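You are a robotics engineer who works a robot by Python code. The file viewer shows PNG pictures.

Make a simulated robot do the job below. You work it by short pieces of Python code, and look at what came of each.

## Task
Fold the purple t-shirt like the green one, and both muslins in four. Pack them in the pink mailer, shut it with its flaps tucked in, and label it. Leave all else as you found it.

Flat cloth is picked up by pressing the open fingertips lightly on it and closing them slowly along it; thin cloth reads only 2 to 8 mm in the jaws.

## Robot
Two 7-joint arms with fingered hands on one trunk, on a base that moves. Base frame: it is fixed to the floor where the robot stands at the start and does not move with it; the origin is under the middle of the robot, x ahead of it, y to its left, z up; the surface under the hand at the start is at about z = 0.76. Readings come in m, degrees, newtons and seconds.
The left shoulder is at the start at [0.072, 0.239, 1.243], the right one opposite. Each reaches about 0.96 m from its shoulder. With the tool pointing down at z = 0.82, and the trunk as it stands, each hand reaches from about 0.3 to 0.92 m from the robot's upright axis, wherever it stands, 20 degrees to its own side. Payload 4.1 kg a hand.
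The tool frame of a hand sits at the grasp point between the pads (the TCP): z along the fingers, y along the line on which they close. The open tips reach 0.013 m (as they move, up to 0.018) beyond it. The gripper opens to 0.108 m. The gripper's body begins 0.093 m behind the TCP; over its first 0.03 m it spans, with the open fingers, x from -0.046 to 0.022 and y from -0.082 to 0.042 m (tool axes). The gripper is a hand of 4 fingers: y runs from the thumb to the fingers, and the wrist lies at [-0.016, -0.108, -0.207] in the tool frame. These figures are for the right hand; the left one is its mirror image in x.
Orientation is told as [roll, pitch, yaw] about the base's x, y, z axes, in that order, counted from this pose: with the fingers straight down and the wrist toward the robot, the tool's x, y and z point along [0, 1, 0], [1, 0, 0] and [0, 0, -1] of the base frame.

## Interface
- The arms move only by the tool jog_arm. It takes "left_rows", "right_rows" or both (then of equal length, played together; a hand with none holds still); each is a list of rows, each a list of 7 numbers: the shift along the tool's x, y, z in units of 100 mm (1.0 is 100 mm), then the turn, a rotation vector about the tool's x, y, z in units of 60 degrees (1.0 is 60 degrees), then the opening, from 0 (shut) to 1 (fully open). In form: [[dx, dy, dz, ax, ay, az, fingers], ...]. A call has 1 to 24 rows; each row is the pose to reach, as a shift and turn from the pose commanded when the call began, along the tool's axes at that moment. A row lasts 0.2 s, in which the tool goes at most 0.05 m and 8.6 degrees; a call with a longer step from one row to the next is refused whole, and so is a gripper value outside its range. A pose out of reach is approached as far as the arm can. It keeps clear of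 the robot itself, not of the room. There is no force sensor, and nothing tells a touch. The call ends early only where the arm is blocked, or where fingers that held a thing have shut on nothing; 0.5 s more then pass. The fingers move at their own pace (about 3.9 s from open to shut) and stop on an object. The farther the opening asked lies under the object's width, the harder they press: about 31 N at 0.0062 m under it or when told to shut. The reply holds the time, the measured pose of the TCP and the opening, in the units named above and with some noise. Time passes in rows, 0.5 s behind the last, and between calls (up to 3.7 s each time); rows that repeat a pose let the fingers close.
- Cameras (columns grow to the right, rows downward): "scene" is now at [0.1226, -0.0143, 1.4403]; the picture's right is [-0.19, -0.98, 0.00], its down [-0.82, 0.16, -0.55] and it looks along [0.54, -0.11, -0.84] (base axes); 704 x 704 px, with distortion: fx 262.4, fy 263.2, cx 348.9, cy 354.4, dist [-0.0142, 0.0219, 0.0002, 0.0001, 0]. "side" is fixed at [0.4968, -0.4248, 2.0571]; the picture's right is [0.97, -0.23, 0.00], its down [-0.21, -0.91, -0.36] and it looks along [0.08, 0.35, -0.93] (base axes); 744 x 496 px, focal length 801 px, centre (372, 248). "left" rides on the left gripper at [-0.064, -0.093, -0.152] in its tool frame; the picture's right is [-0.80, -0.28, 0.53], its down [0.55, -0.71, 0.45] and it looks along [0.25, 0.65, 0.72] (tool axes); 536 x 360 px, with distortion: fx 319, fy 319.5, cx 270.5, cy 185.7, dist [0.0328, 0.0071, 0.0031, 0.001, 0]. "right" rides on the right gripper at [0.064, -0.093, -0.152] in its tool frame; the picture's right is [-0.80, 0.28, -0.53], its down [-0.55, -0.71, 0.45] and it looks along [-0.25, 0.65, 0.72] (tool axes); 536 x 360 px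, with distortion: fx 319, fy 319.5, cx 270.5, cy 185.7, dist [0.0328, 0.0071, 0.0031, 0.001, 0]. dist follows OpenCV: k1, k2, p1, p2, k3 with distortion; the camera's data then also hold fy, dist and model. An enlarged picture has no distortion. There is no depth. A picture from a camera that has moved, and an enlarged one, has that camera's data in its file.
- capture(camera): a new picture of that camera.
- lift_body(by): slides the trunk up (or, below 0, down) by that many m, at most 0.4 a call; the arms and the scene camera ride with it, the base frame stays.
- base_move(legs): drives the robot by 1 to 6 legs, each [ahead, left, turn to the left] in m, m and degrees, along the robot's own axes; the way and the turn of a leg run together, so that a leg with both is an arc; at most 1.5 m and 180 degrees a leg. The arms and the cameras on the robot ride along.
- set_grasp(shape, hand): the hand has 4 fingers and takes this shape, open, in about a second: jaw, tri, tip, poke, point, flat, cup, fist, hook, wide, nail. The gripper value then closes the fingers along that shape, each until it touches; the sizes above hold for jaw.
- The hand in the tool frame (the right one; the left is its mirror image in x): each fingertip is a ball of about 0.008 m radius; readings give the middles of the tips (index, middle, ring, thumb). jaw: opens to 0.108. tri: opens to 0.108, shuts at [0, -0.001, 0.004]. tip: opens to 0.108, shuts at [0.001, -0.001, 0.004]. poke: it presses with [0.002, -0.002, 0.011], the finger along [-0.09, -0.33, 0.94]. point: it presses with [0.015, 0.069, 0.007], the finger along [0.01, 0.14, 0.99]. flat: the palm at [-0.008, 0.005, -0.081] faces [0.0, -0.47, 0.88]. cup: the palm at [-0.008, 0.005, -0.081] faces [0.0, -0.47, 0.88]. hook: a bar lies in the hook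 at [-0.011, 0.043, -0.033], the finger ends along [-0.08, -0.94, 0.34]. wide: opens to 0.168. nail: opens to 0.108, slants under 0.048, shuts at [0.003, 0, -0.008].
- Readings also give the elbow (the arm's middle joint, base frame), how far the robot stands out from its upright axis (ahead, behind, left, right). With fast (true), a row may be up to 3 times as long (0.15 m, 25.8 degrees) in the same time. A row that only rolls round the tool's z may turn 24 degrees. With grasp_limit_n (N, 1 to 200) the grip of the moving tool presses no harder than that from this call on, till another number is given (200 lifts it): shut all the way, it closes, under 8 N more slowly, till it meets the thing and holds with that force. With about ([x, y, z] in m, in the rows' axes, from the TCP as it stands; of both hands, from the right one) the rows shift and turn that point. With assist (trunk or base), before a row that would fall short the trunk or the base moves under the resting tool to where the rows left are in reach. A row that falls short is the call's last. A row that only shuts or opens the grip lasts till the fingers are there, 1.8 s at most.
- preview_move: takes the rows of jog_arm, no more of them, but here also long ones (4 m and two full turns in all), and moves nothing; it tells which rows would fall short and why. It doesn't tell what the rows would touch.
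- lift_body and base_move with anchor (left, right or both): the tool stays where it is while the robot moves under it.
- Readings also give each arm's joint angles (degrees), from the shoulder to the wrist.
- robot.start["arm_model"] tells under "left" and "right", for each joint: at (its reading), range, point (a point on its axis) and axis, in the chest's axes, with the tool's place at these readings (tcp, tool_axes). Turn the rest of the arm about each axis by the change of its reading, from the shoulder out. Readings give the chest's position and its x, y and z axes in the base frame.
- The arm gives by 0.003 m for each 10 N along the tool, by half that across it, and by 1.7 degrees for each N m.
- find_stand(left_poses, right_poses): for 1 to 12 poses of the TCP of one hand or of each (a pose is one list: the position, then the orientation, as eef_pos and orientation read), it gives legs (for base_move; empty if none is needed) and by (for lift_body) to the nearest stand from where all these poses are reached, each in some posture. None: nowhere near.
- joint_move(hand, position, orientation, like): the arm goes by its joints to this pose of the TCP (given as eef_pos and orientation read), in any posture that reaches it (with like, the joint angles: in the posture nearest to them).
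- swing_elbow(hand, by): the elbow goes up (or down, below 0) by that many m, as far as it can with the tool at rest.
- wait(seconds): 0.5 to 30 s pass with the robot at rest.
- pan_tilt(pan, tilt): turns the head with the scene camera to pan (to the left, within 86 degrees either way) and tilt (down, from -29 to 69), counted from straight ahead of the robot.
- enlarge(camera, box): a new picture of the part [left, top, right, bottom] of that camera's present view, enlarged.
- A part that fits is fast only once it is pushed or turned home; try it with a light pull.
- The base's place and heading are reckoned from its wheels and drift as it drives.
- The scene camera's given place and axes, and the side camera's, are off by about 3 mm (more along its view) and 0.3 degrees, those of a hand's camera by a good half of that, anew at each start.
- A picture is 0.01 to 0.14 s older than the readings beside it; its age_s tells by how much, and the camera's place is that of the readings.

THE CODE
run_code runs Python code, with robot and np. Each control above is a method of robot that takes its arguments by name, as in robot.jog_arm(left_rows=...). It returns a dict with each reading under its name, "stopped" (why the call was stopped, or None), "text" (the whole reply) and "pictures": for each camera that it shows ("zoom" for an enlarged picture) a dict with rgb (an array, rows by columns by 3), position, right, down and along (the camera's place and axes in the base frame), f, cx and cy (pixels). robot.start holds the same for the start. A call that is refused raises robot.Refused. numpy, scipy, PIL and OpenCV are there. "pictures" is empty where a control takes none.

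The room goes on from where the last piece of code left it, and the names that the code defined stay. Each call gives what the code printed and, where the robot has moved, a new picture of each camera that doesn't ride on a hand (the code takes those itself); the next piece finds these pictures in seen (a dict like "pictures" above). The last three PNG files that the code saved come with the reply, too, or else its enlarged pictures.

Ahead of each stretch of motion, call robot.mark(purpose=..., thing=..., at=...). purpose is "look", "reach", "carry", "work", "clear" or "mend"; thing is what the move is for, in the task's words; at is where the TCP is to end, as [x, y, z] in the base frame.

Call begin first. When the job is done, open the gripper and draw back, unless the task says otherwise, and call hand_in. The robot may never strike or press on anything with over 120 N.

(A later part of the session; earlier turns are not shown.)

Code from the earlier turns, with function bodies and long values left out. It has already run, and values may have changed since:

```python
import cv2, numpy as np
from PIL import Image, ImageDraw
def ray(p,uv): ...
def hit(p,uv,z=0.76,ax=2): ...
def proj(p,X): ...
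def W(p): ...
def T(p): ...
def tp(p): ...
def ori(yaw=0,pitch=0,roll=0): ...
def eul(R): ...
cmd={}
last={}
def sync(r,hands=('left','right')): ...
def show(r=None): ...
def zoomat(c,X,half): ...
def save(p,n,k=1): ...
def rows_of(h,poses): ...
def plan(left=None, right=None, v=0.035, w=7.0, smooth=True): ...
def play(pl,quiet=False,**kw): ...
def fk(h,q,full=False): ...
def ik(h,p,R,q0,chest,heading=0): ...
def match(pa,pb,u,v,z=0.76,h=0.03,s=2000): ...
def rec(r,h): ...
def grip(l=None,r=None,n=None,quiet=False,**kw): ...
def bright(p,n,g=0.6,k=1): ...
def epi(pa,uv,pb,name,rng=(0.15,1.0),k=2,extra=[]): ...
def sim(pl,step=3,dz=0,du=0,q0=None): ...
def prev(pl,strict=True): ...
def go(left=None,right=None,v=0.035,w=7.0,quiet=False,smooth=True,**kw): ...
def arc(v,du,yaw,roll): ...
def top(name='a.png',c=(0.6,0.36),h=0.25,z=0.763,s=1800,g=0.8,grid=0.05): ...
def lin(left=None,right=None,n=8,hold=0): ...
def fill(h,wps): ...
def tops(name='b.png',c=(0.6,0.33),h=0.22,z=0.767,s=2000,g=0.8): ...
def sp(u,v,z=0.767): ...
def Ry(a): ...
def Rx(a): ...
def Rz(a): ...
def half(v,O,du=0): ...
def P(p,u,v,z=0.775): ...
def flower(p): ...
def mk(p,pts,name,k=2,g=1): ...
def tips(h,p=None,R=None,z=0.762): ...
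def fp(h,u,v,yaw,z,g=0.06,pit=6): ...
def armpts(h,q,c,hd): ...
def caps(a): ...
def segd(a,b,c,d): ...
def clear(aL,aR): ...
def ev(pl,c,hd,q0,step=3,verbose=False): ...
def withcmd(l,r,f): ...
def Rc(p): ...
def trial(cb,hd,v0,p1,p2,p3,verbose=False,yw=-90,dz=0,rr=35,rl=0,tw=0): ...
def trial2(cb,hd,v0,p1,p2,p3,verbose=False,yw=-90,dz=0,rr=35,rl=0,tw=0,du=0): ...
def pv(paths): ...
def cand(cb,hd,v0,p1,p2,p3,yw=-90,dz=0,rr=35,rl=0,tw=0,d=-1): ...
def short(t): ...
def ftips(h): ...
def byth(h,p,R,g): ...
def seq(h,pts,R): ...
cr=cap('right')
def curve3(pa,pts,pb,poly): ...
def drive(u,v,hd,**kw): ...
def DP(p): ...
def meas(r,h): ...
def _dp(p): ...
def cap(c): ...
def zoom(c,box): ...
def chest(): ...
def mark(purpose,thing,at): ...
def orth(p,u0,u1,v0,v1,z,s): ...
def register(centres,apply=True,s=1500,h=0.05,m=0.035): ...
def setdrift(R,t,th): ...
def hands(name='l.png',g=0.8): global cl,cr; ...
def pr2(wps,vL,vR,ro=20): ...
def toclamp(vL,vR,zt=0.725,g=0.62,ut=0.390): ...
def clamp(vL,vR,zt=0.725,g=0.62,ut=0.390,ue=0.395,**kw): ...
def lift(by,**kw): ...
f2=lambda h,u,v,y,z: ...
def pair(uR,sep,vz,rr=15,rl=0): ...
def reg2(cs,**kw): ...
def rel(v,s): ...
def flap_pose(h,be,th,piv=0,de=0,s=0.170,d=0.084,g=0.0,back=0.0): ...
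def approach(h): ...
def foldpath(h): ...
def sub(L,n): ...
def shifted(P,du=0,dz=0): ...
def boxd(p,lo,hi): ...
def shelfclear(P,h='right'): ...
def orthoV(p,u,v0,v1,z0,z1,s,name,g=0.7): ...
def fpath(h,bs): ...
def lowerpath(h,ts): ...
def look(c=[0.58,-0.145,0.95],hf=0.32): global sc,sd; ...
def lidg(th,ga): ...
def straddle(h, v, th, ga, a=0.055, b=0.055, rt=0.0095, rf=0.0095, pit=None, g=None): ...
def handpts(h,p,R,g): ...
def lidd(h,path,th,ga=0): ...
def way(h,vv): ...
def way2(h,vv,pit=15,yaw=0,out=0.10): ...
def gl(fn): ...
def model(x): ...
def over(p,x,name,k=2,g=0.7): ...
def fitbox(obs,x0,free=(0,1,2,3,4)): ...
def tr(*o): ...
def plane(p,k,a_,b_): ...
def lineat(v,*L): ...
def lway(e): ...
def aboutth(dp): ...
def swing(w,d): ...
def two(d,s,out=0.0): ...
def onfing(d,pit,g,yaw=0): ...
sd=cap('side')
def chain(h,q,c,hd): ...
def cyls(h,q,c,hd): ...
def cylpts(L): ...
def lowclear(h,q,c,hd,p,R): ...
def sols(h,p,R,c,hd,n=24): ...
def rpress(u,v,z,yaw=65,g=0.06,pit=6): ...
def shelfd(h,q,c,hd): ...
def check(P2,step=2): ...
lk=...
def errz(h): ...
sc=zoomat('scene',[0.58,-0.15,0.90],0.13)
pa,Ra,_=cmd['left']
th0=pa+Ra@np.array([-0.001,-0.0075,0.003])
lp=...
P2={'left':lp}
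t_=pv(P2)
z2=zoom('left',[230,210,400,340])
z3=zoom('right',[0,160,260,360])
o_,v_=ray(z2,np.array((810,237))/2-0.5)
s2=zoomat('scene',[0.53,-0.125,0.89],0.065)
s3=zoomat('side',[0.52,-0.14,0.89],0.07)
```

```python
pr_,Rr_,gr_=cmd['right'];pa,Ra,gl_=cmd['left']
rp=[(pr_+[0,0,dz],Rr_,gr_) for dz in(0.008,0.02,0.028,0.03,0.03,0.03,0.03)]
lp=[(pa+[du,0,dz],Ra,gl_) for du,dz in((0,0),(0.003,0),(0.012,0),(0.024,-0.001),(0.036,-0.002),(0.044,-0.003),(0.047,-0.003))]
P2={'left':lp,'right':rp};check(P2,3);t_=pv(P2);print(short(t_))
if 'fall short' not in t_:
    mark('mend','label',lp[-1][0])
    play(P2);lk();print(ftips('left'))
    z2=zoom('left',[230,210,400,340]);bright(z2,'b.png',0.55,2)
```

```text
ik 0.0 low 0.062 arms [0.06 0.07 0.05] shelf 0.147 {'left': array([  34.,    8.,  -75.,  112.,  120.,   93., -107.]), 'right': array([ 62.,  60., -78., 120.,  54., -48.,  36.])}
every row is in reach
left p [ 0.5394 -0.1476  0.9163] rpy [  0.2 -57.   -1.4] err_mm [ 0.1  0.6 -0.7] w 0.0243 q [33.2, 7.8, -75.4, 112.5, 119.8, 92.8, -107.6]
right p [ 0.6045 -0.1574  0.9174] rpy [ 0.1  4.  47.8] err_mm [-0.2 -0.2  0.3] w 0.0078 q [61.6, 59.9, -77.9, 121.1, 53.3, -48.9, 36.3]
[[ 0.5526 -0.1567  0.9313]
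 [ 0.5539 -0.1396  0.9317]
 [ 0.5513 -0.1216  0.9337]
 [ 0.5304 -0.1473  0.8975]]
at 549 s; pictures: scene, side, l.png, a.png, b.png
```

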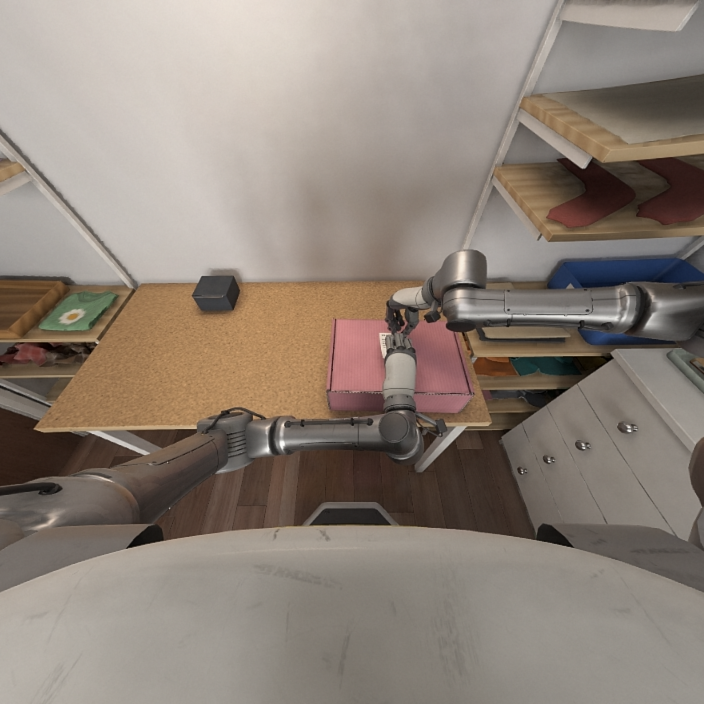

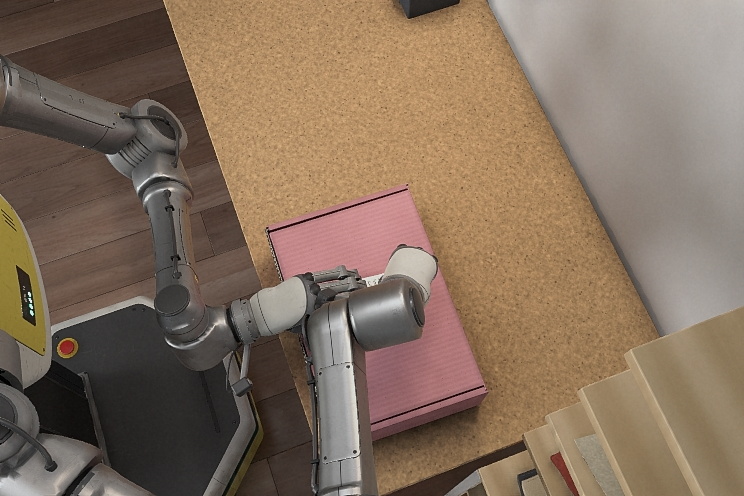

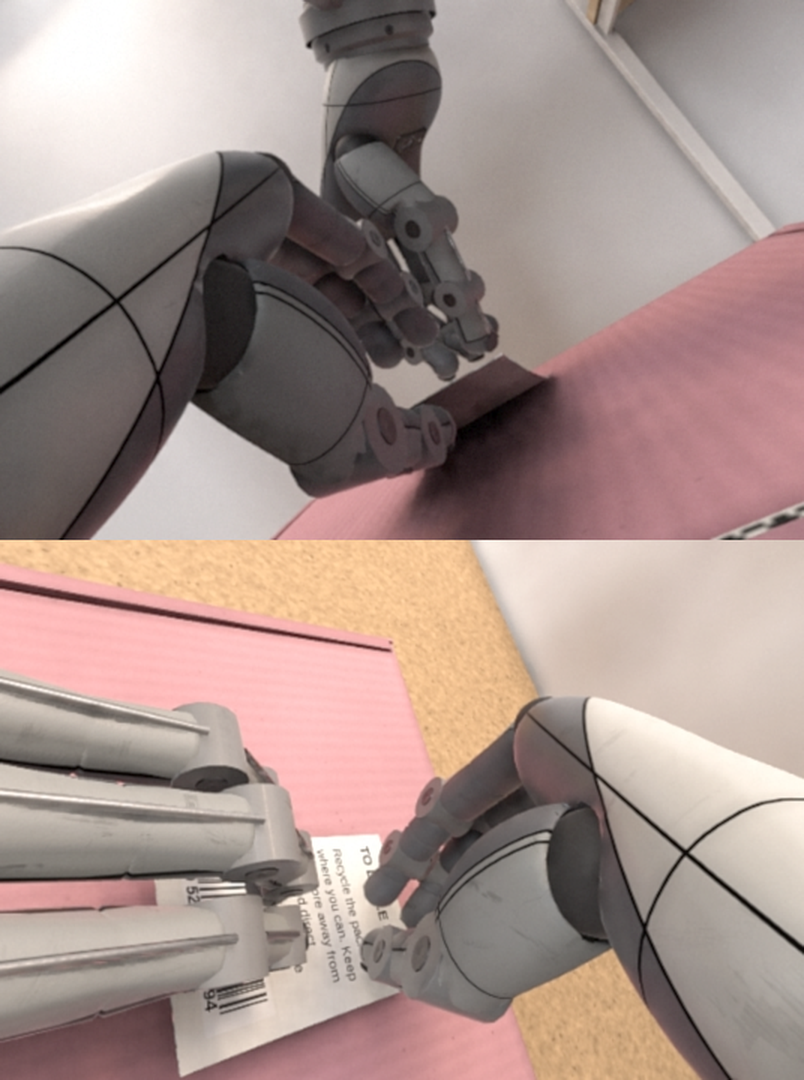

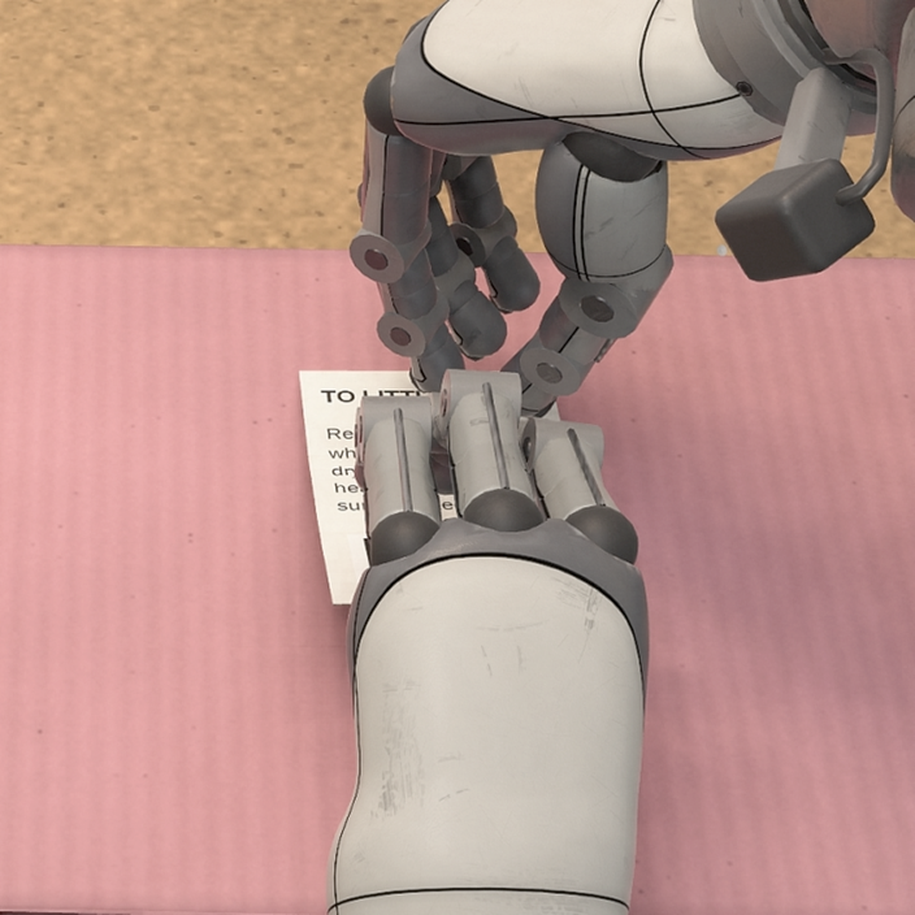

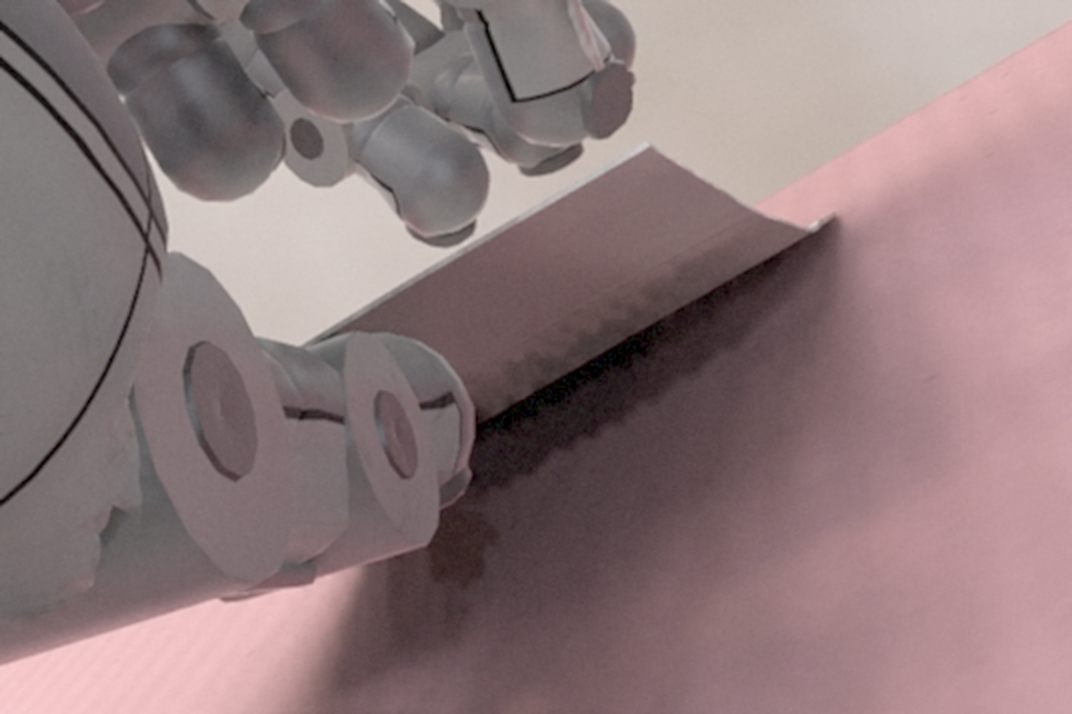

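```python
w=[fp('right',0.604,-0.149,48,z_,0.06,2) for z_ in(0.905,0.894,0.8895,0.8875,0.8875,0.8875)]
P2={'right':[(np.array(a_[0]),a_[1],a_[2]) for a_ in w]};check(P2,2)
mark('work','label',w[-1][0]);play(P2)
s0_=zoomat('scene',[0.58,-0.15,0.90],0.13);bright(s0_,'c.png',0.8,1.3);z0_=zoom('left',[230,210,400,340])
pa,Ra,gl_=cmd['left']
lp=[(pa+[du,0,dz],Ra,gl_) for du,dz in((-0.002,-0.001),(-0.005,-0.002),(-0.008,-0.003),(-0.011,-0.003))]
mark('clear','label',lp[-1][0]);play({'left':lp})
sc=zoomat('scene',[0.58,-0.15,0.90],0.13);bright(sc,'a.png',0.8,1.3);z2=zoom('left',[230,210,400,340])
Image.fromarray((255*(np.vstack([z0_['rgb'],z2['rgb']])/255.)**0.55).astype(np.uint8)).resize((804,1070),Image.LANCZOS).save('b.png')
```

```text
ik 0.0 low 0.062 arms [0.04 0.04 0.04 0.04] shelf 0.147 {'left': array([  33.,    8.,  -75.,  112.,  120.,   93., -107.]), 'right': array([ 56.,  59., -78., 120.,  47., -46.,  37.])}
left p [ 0.5397 -0.1476  0.9158] rpy [  0.2 -57.   -1.4] err_mm [ 0.4  0.7 -1.2] w 0.0234 q [33.3, 7.8, -75.4, 112.3, 119.7, 92.7, -107.5]
right p [ 0.5968 -0.1569  0.8904] rpy [ 0.1  1.9 47.8] err_mm [0.2 0.3 2.9] w 0.0045 q [56.7, 59.3, -77.8, 120.7, 46.7, -46.2, 37.7]
left p [ 0.5287 -0.1483  0.9124] rpy [  0.2 -57.   -1.5] err_mm [ 0.4 -0.1 -1.6] w 0.0243 q [32.3, 7.6, -76.5, 112.9, 118.5, 93.4, -107.7]
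right p [ 0.5972 -0.1571  0.8895] rpy [ 0.1  1.9 47.8] err_mm [0.6 0.2 2. ] w 0.0081 q [56.6, 59.3, -77.8, 120.6, 46.6, -46.2, 37.7]
at 552 s; pictures: scene, side, c.png, a.png, b.png
```

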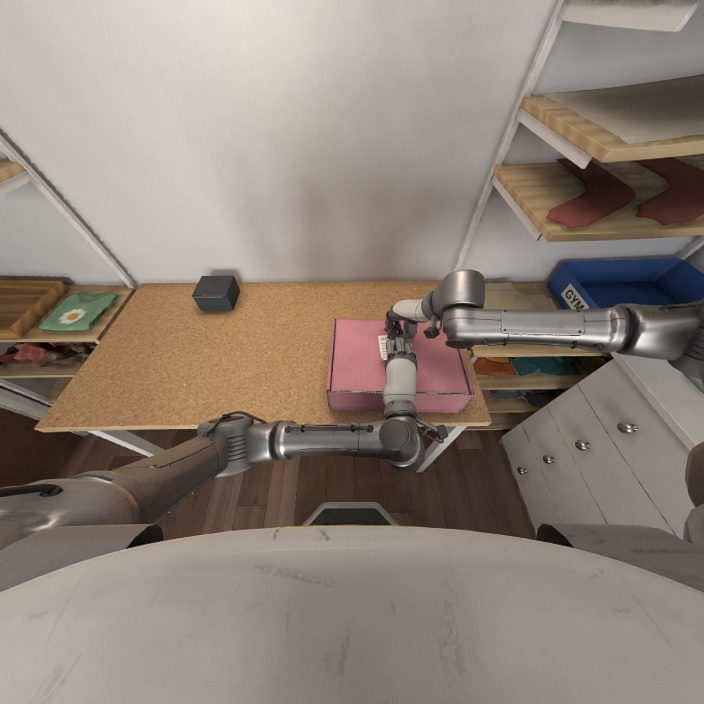

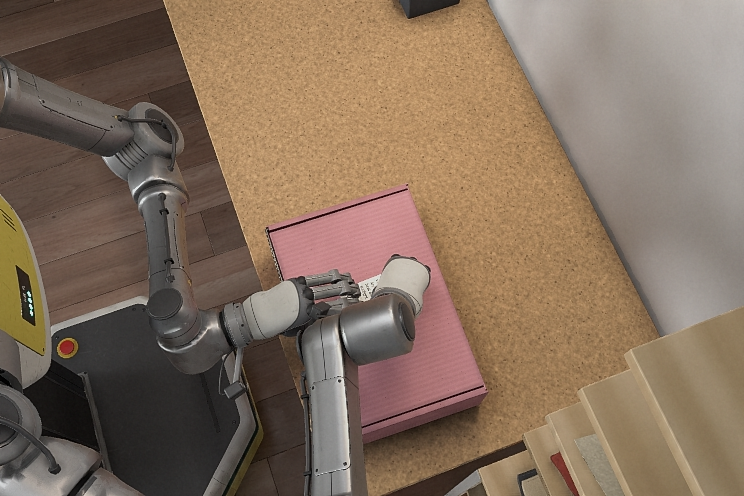

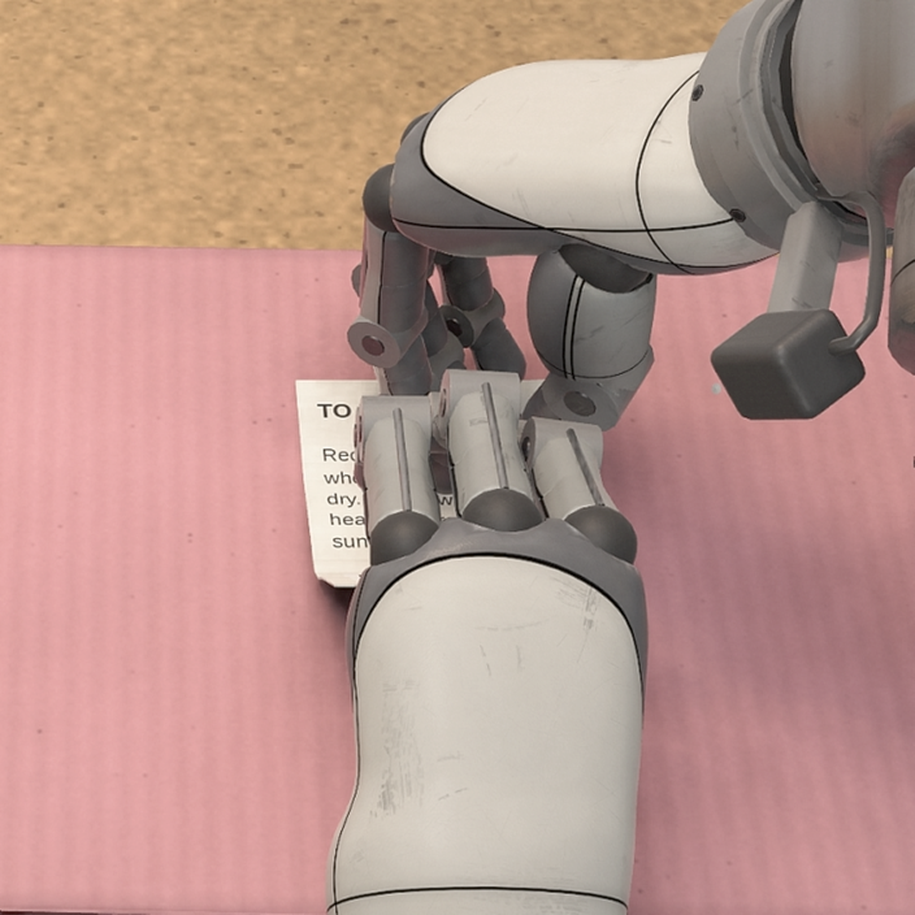

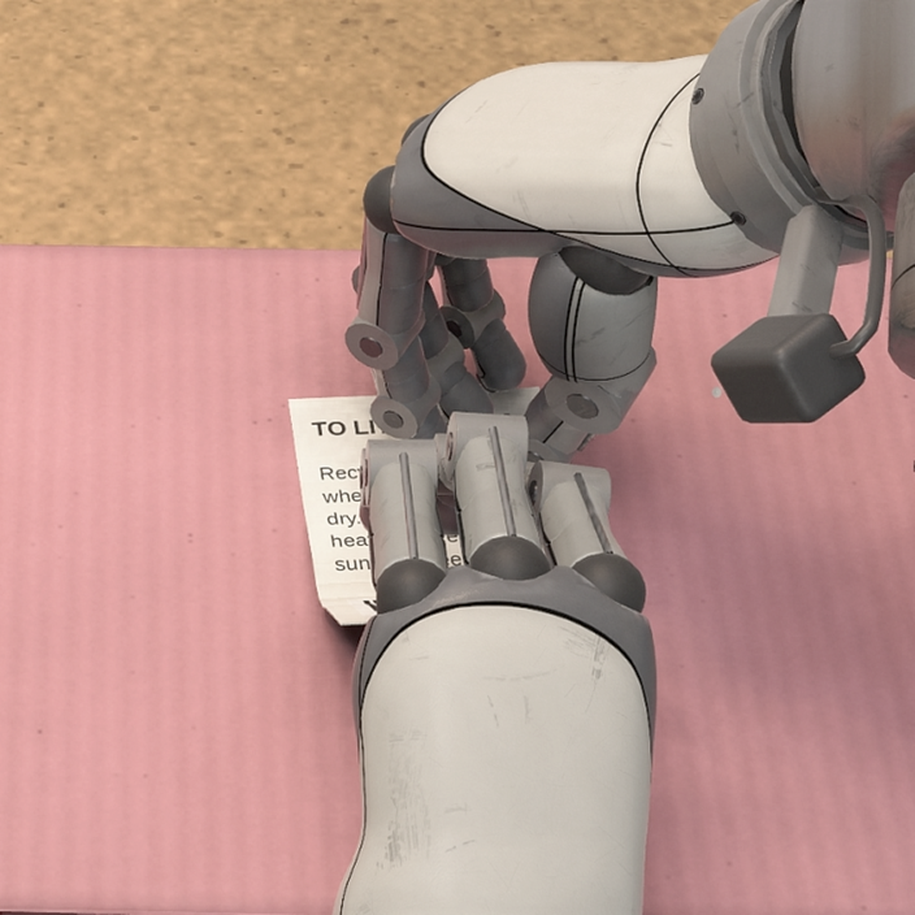

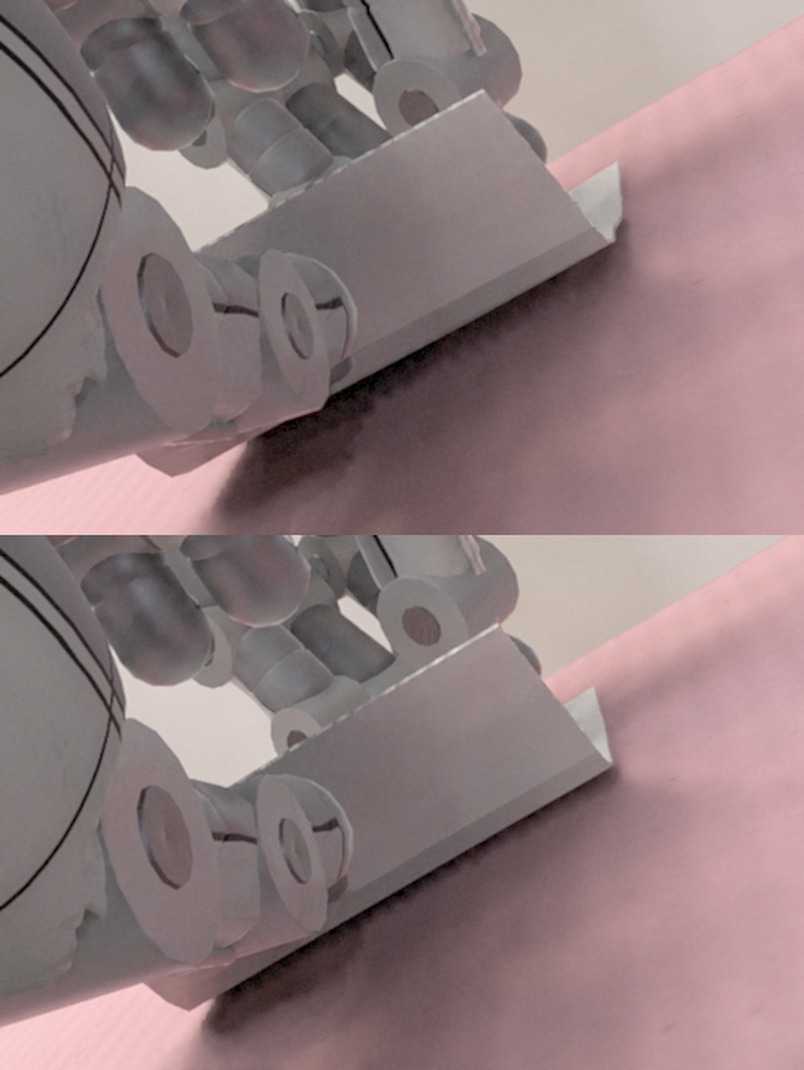

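```python
z2=zoom('left',[230,215,390,355]);bright(z2,'a.png',0.5,2.2)
z3=zoom('right',[20,160,290,360]);bright(z3,'b.png',1.0,2)
s2=zoomat('scene',[0.55,-0.125,0.89],0.06);bright(s2,'c.png',1,1.3)
print(ftips('left'),ftips('right'))
pt=ftips('left')[3];print((proj(z2,pt)+0.5)*2.2,(proj(z3,pt)+0.5)*2)
```

```text
[[ 0.5416 -0.1567  0.9283]
 [ 0.5429 -0.1396  0.9287]
 [ 0.5403 -0.1216  0.9307]
 [ 0.5197 -0.1477  0.8965]] [[ 0.5972 -0.1432  0.8831]
 [ 0.6109 -0.1566  0.8827]
 [ 0.6246 -0.1672  0.8867]
 [ 0.5876 -0.1651  0.8842]]
[[464.4884 379.8868]] [[403.6806 369.4298]]
at 552 s; pictures: a.png, b.png, c.png
```

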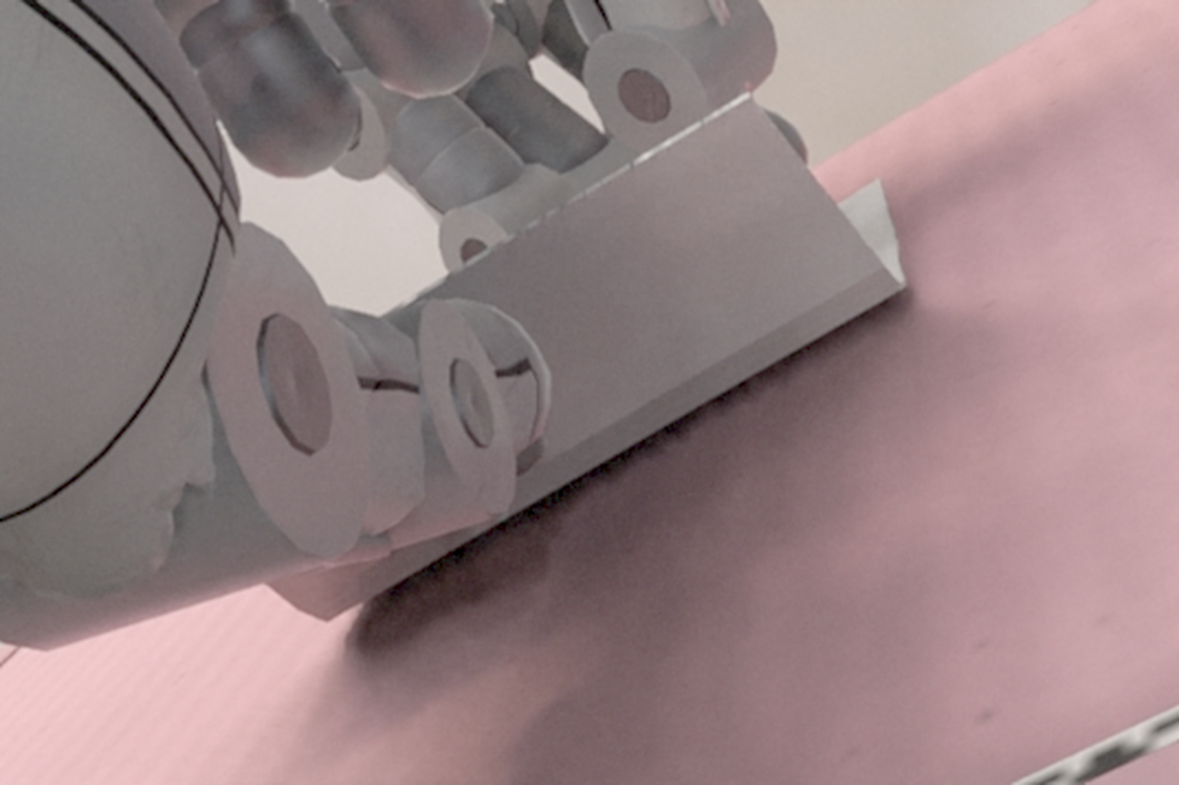

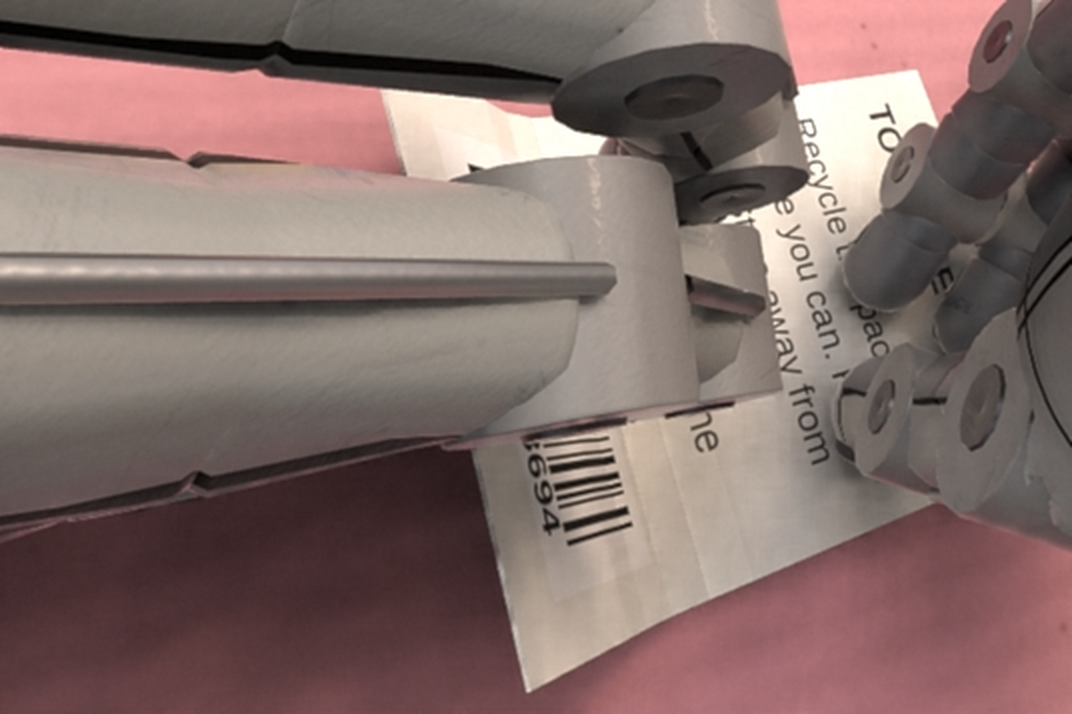

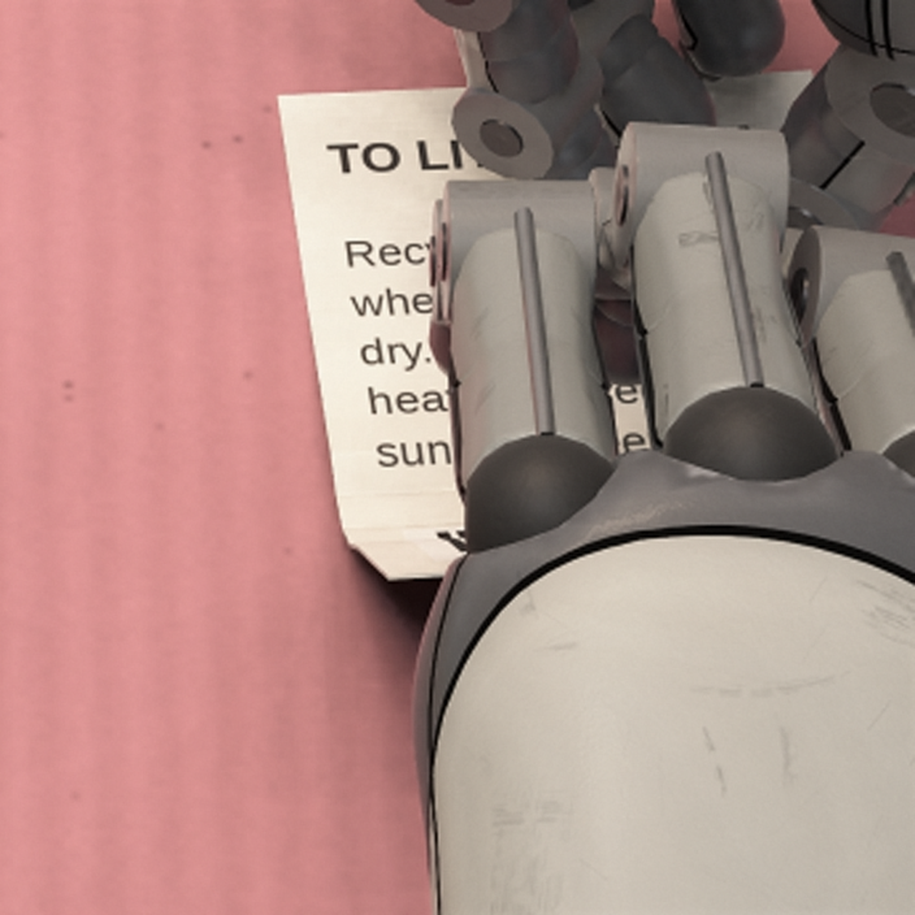

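```python
print('NR',tr((z2,2.2,(750,93)),(z3,2,(527,692))))
print('edge',lineat(-0.1477,(z2,2.2,(385,315),(750,93)),(z3,2,(400,160),(527,692))))
print('NL',tr((s2,1.3,(387,580)),(z3,2,(382,90))))
print('kinkR',tr((z2,2.2,(905,287)),(z3,2,(705,605))),tr((z2,2.2,(883,268)),(z3,2,(640,635))))
print('kinkL',tr((z2,2.2,(327,620)),(s2,1.3,(344,535))))
print('FL',tr((s2,1.3,(278,97)),(z3,2,(918,71))),'FR',tr((s2,1.3,(811,70)),(z2,2.2,(878,179))))
```

```text
NR (array([ 0.5241, -0.1854,  0.9052]), np.float64(0.0002))
edge (array([0.5225, 0.9053]), array([0., 0.]))
NL (array([ 0.5231, -0.1123,  0.9003]), np.float64(0.0012))
kinkR (array([ 0.556 , -0.184 ,  0.8767]), np.float64(0.0006)) (array([ 0.5446, -0.1846,  0.8817]), np.float64(0.0006))
kinkL (array([ 0.5463, -0.1097,  0.8784]), np.float64(0.0005))
FL (array([ 0.6225, -0.1063,  0.8778]), np.float64(0.0005)) FR (array([ 0.6273, -0.1812,  0.8779]), np.float64(0.0012))
at 552 s; pictures: none, as the robot has not moved
```

```python
pa,Ra,gl_=cmd['left']
lp=[(pa+[du,0,dz],Ra,gl_) for du,dz in((-0.002,0),(-0.005,0),(-0.008,0),(-0.011,0),(-0.014,0))]
mark('clear','label',lp[-1][0]);play({'left':lp})
z2=zoom('left',[230,215,390,355]);bright(z2,'a.png',0.5,2.2)
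z3=zoom('right',[20,160,290,360]);bright(z3,'b.png',1.0,2)
s2=zoomat('scene',[0.55,-0.125,0.89],0.06);bright(s2,'c.png',1,1.3)
print(ftips('left'))
```

```text
left p [ 0.5139 -0.1476  0.9139] rpy [  0.2 -57.   -1.5] err_mm [-0.4  0.7 -0.1] w 0.0225 q [31.9, 7.5, -78.1, 114.5, 117.5, 95.3, -108.6]
right p [ 0.5969 -0.1568  0.8891] rpy [ 0.1  1.8 47.9] err_mm [0.3 0.4 1.6] w 0.0084 q [56.5, 59.3, -77.7, 120.7, 46.5, -46.1, 37.7]
[[ 0.5276 -0.1567  0.9283]
 [ 0.5289 -0.1396  0.9287]
 [ 0.5263 -0.1216  0.9307]
 [ 0.5065 -0.1467  0.8958]]
at 553 s; pictures: scene, side, a.png, b.png, c.png
```

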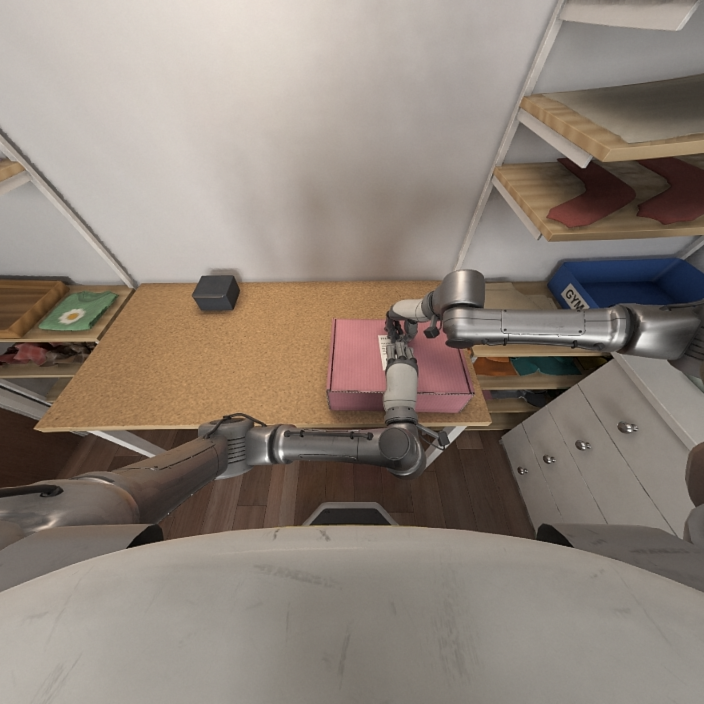

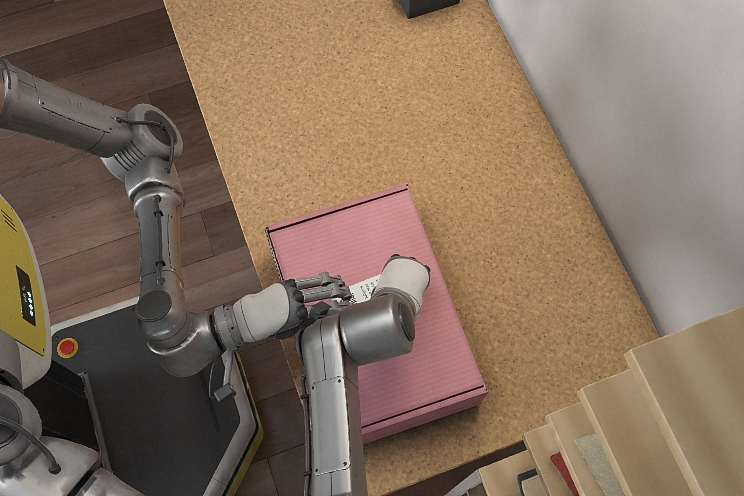

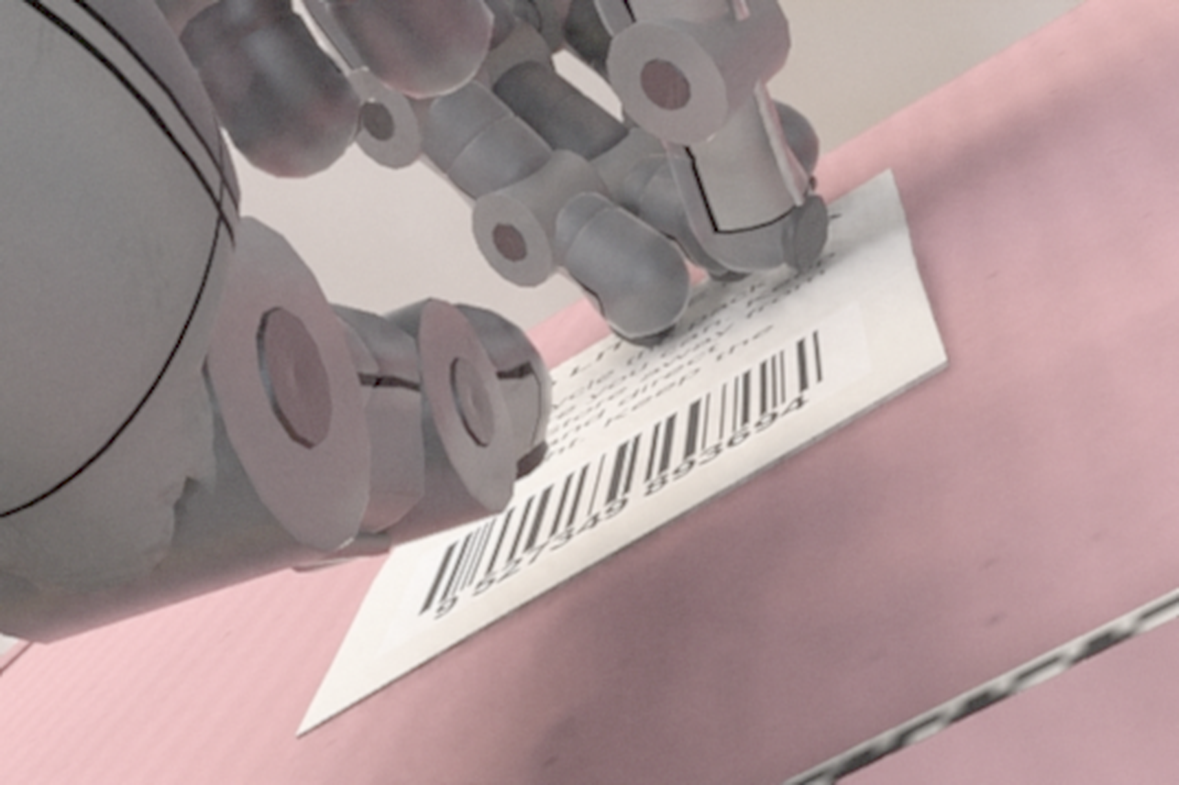

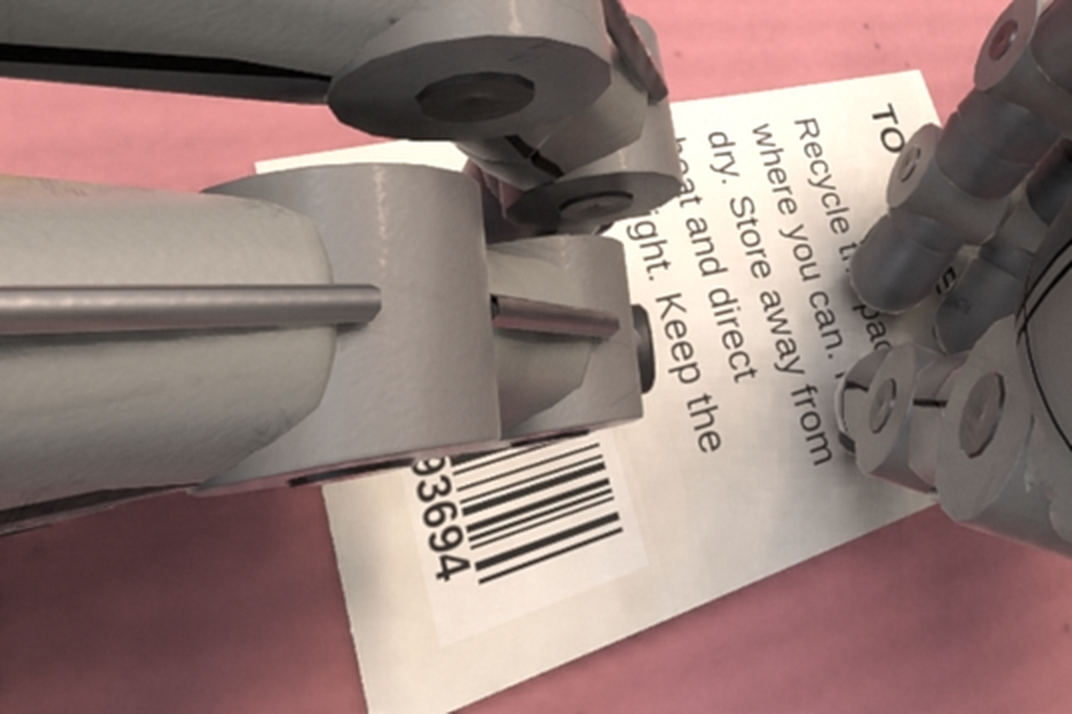

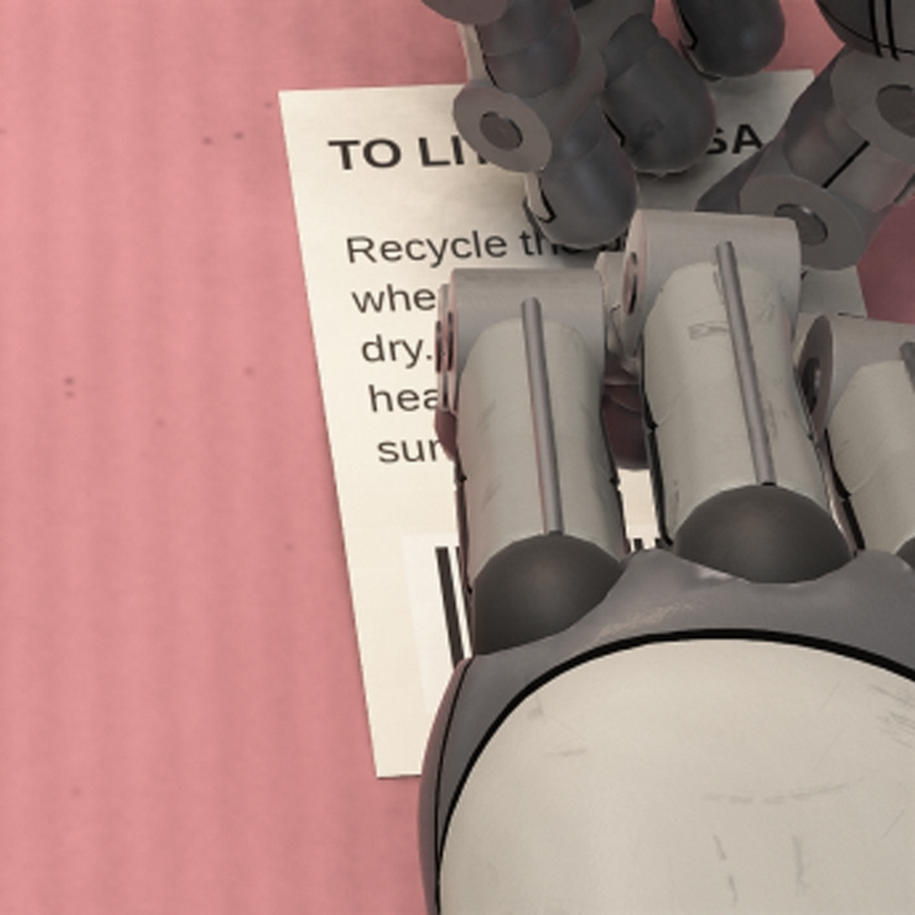

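```python
pa,Ra,gl_=cmd['left'];pr_,Rr_,gr_=cmd['right']
def dab(u,z,v=None,g=0.30): return (np.array([u,-0.1455+(u-0.567)*0.055 if v is None else v,z]),ori(88,-1),g)
pl=plan(left=[(pa+[-0.02,0.005,0.02],Ra,0.25),(pa+[-0.035,0.08,0.05],Ra,0.35),(np.array([0.50,0.14,0.985]),ori(-8,-57),0.5)],
        right=[(pr_+[0,0,0.012],Rr_,0.1),(pr_+[0.004,0.005,0.017],ori(68,0),0.22),dab(0.607,0.899)],v=0.032,w=7)
pl['right']+=[dab(0.607,z_) for z_ in(0.891,0.8875,0.8868,0.8868)];pl['left']+=[pl['left'][-1]]*4
print(len(pl['left']));check(pl);t_=pv(pl);print(short(t_))
if 'fall short' not in t_:
    mark('work','label',pl['right'][-1][0])
    play(pl);print(ftips('right'))
    z1=zoomat('scene',[0.452,0.015,0.877],0.045);bright(z1,'c.png',0.8,1)
    sc=zoomat('scene',[0.58,-0.15,0.90],0.13);bright(sc,'a.png',0.8,1.3);hands('b.png')
```

```text
17
ik 34.3 low 0.093 arms [0.05 0.07 0.11 0.14 0.17 0.22 0.25 0.25 0.25] shelf 0.097 {'left': array([  67.,   50., -121.,  143.,  124.,  114.,  -69.]), 'right': array([ 65.,  55., -77., 106.,  98., -43., -34.])}
left hand would fall short: row 12, 13, 14, 15, 16, 17 (row 12: joint 4, 5 at its end (1 is at the shoulder); short by 0.01 m and 0.0 degrees; another posture of the arm
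at 553 s; pictures: scene, side
```

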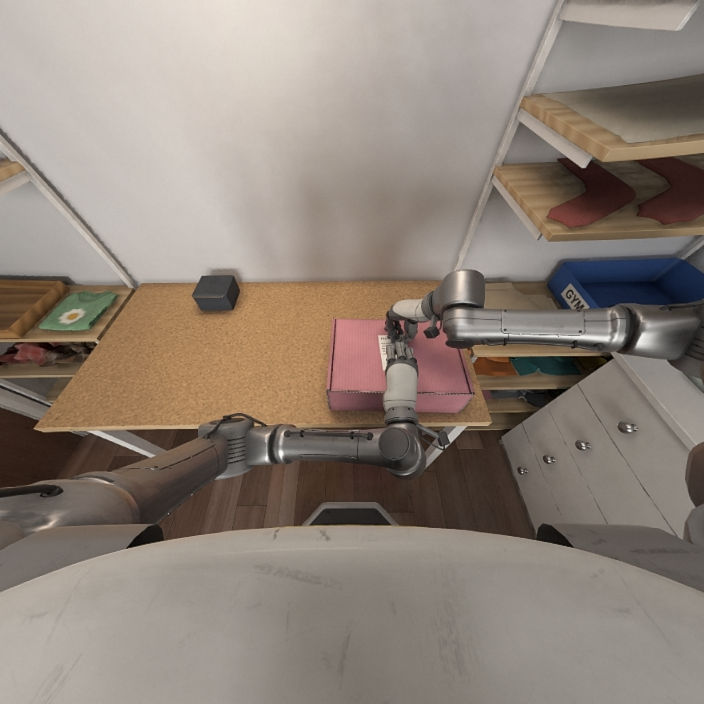

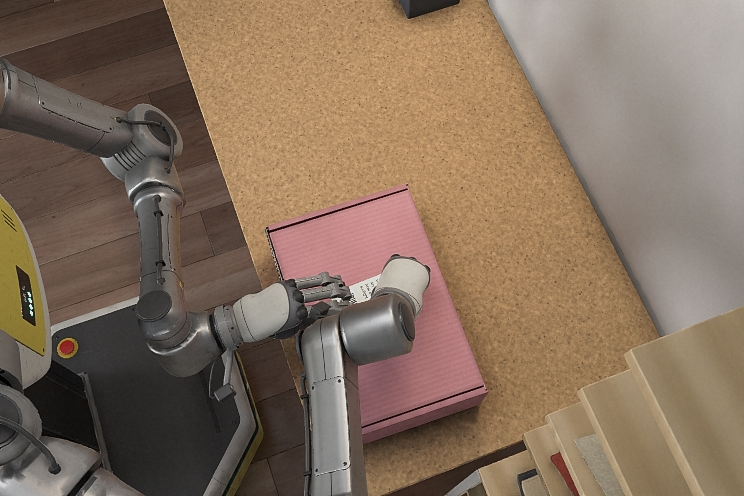

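```python
pl=plan(left=[(pa+[-0.015,0.01,0.018],Ra,0.25),(np.array([0.515,-0.04,0.945]),Ra,0.35),(np.array([0.60,0.17,0.96]),ori(-4,-57),0.5)],
        right=[(pr_+[0,0,0.012],Rr_,0.1),(pr_+[0.004,0.005,0.017],ori(68,0),0.22),dab(0.607,0.899)],v=0.035,w=7)
pl['right']+=[dab(0.607,z_) for z_ in(0.891,0.8875,0.8868,0.8868)];pl['left']+=[pl['left'][-1]]*4
print(len(pl['left']));check(pl);t_=pv(pl);print(short(t_))
if 'fall short' not in t_:
    mark('work','label',pl['right'][-1][0])
    play(pl);print(ftips('right'))
    z1=zoomat('scene',[0.452,0.015,0.877],0.045);bright(z1,'c.png',0.8,1)
    sc=zoomat('scene',[0.58,-0.15,0.90],0.13);bright(sc,'a.png',0.8,1.3);hands('b.png')
```

```text
17
ik 0.0 low 0.077 arms [0.05 0.09 0.1  0.13 0.17 0.23 0.26 0.26 0.26] shelf 0.097 {'left': array([ 33.,  60., -66., 136., 137.,  75., -85.]), 'right': array([ 65.,  55., -77., 106.,  98., -43., -34.])}
every row is in reach
left p [0.6005 0.1701 0.9597] rpy [ -0.1 -56.9  -3.7] err_mm [ 0.5  0.1 -0.3] w 0.0528 q [32.8, 59.8, -65.5, 136.0, 137.0, 75.6, -85.9]
right p [ 0.6071 -0.142   0.8894] rpy [ 0.2 -0.8 88. ] err_mm [0.1 1.3 2.6] w 0.0321 q [69.1, 56.3, -82.5, 107.1, 101.0, -39.6, -34.4]
[[ 0.5993 -0.1199  0.883 ]
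 [ 0.6167 -0.1202  0.8829]
 [ 0.6359 -0.1204  0.8869]
 [ 0.6081 -0.1679  0.8838]]
at 557 s; pictures: scene, side, c.png, a.png, b.png
```

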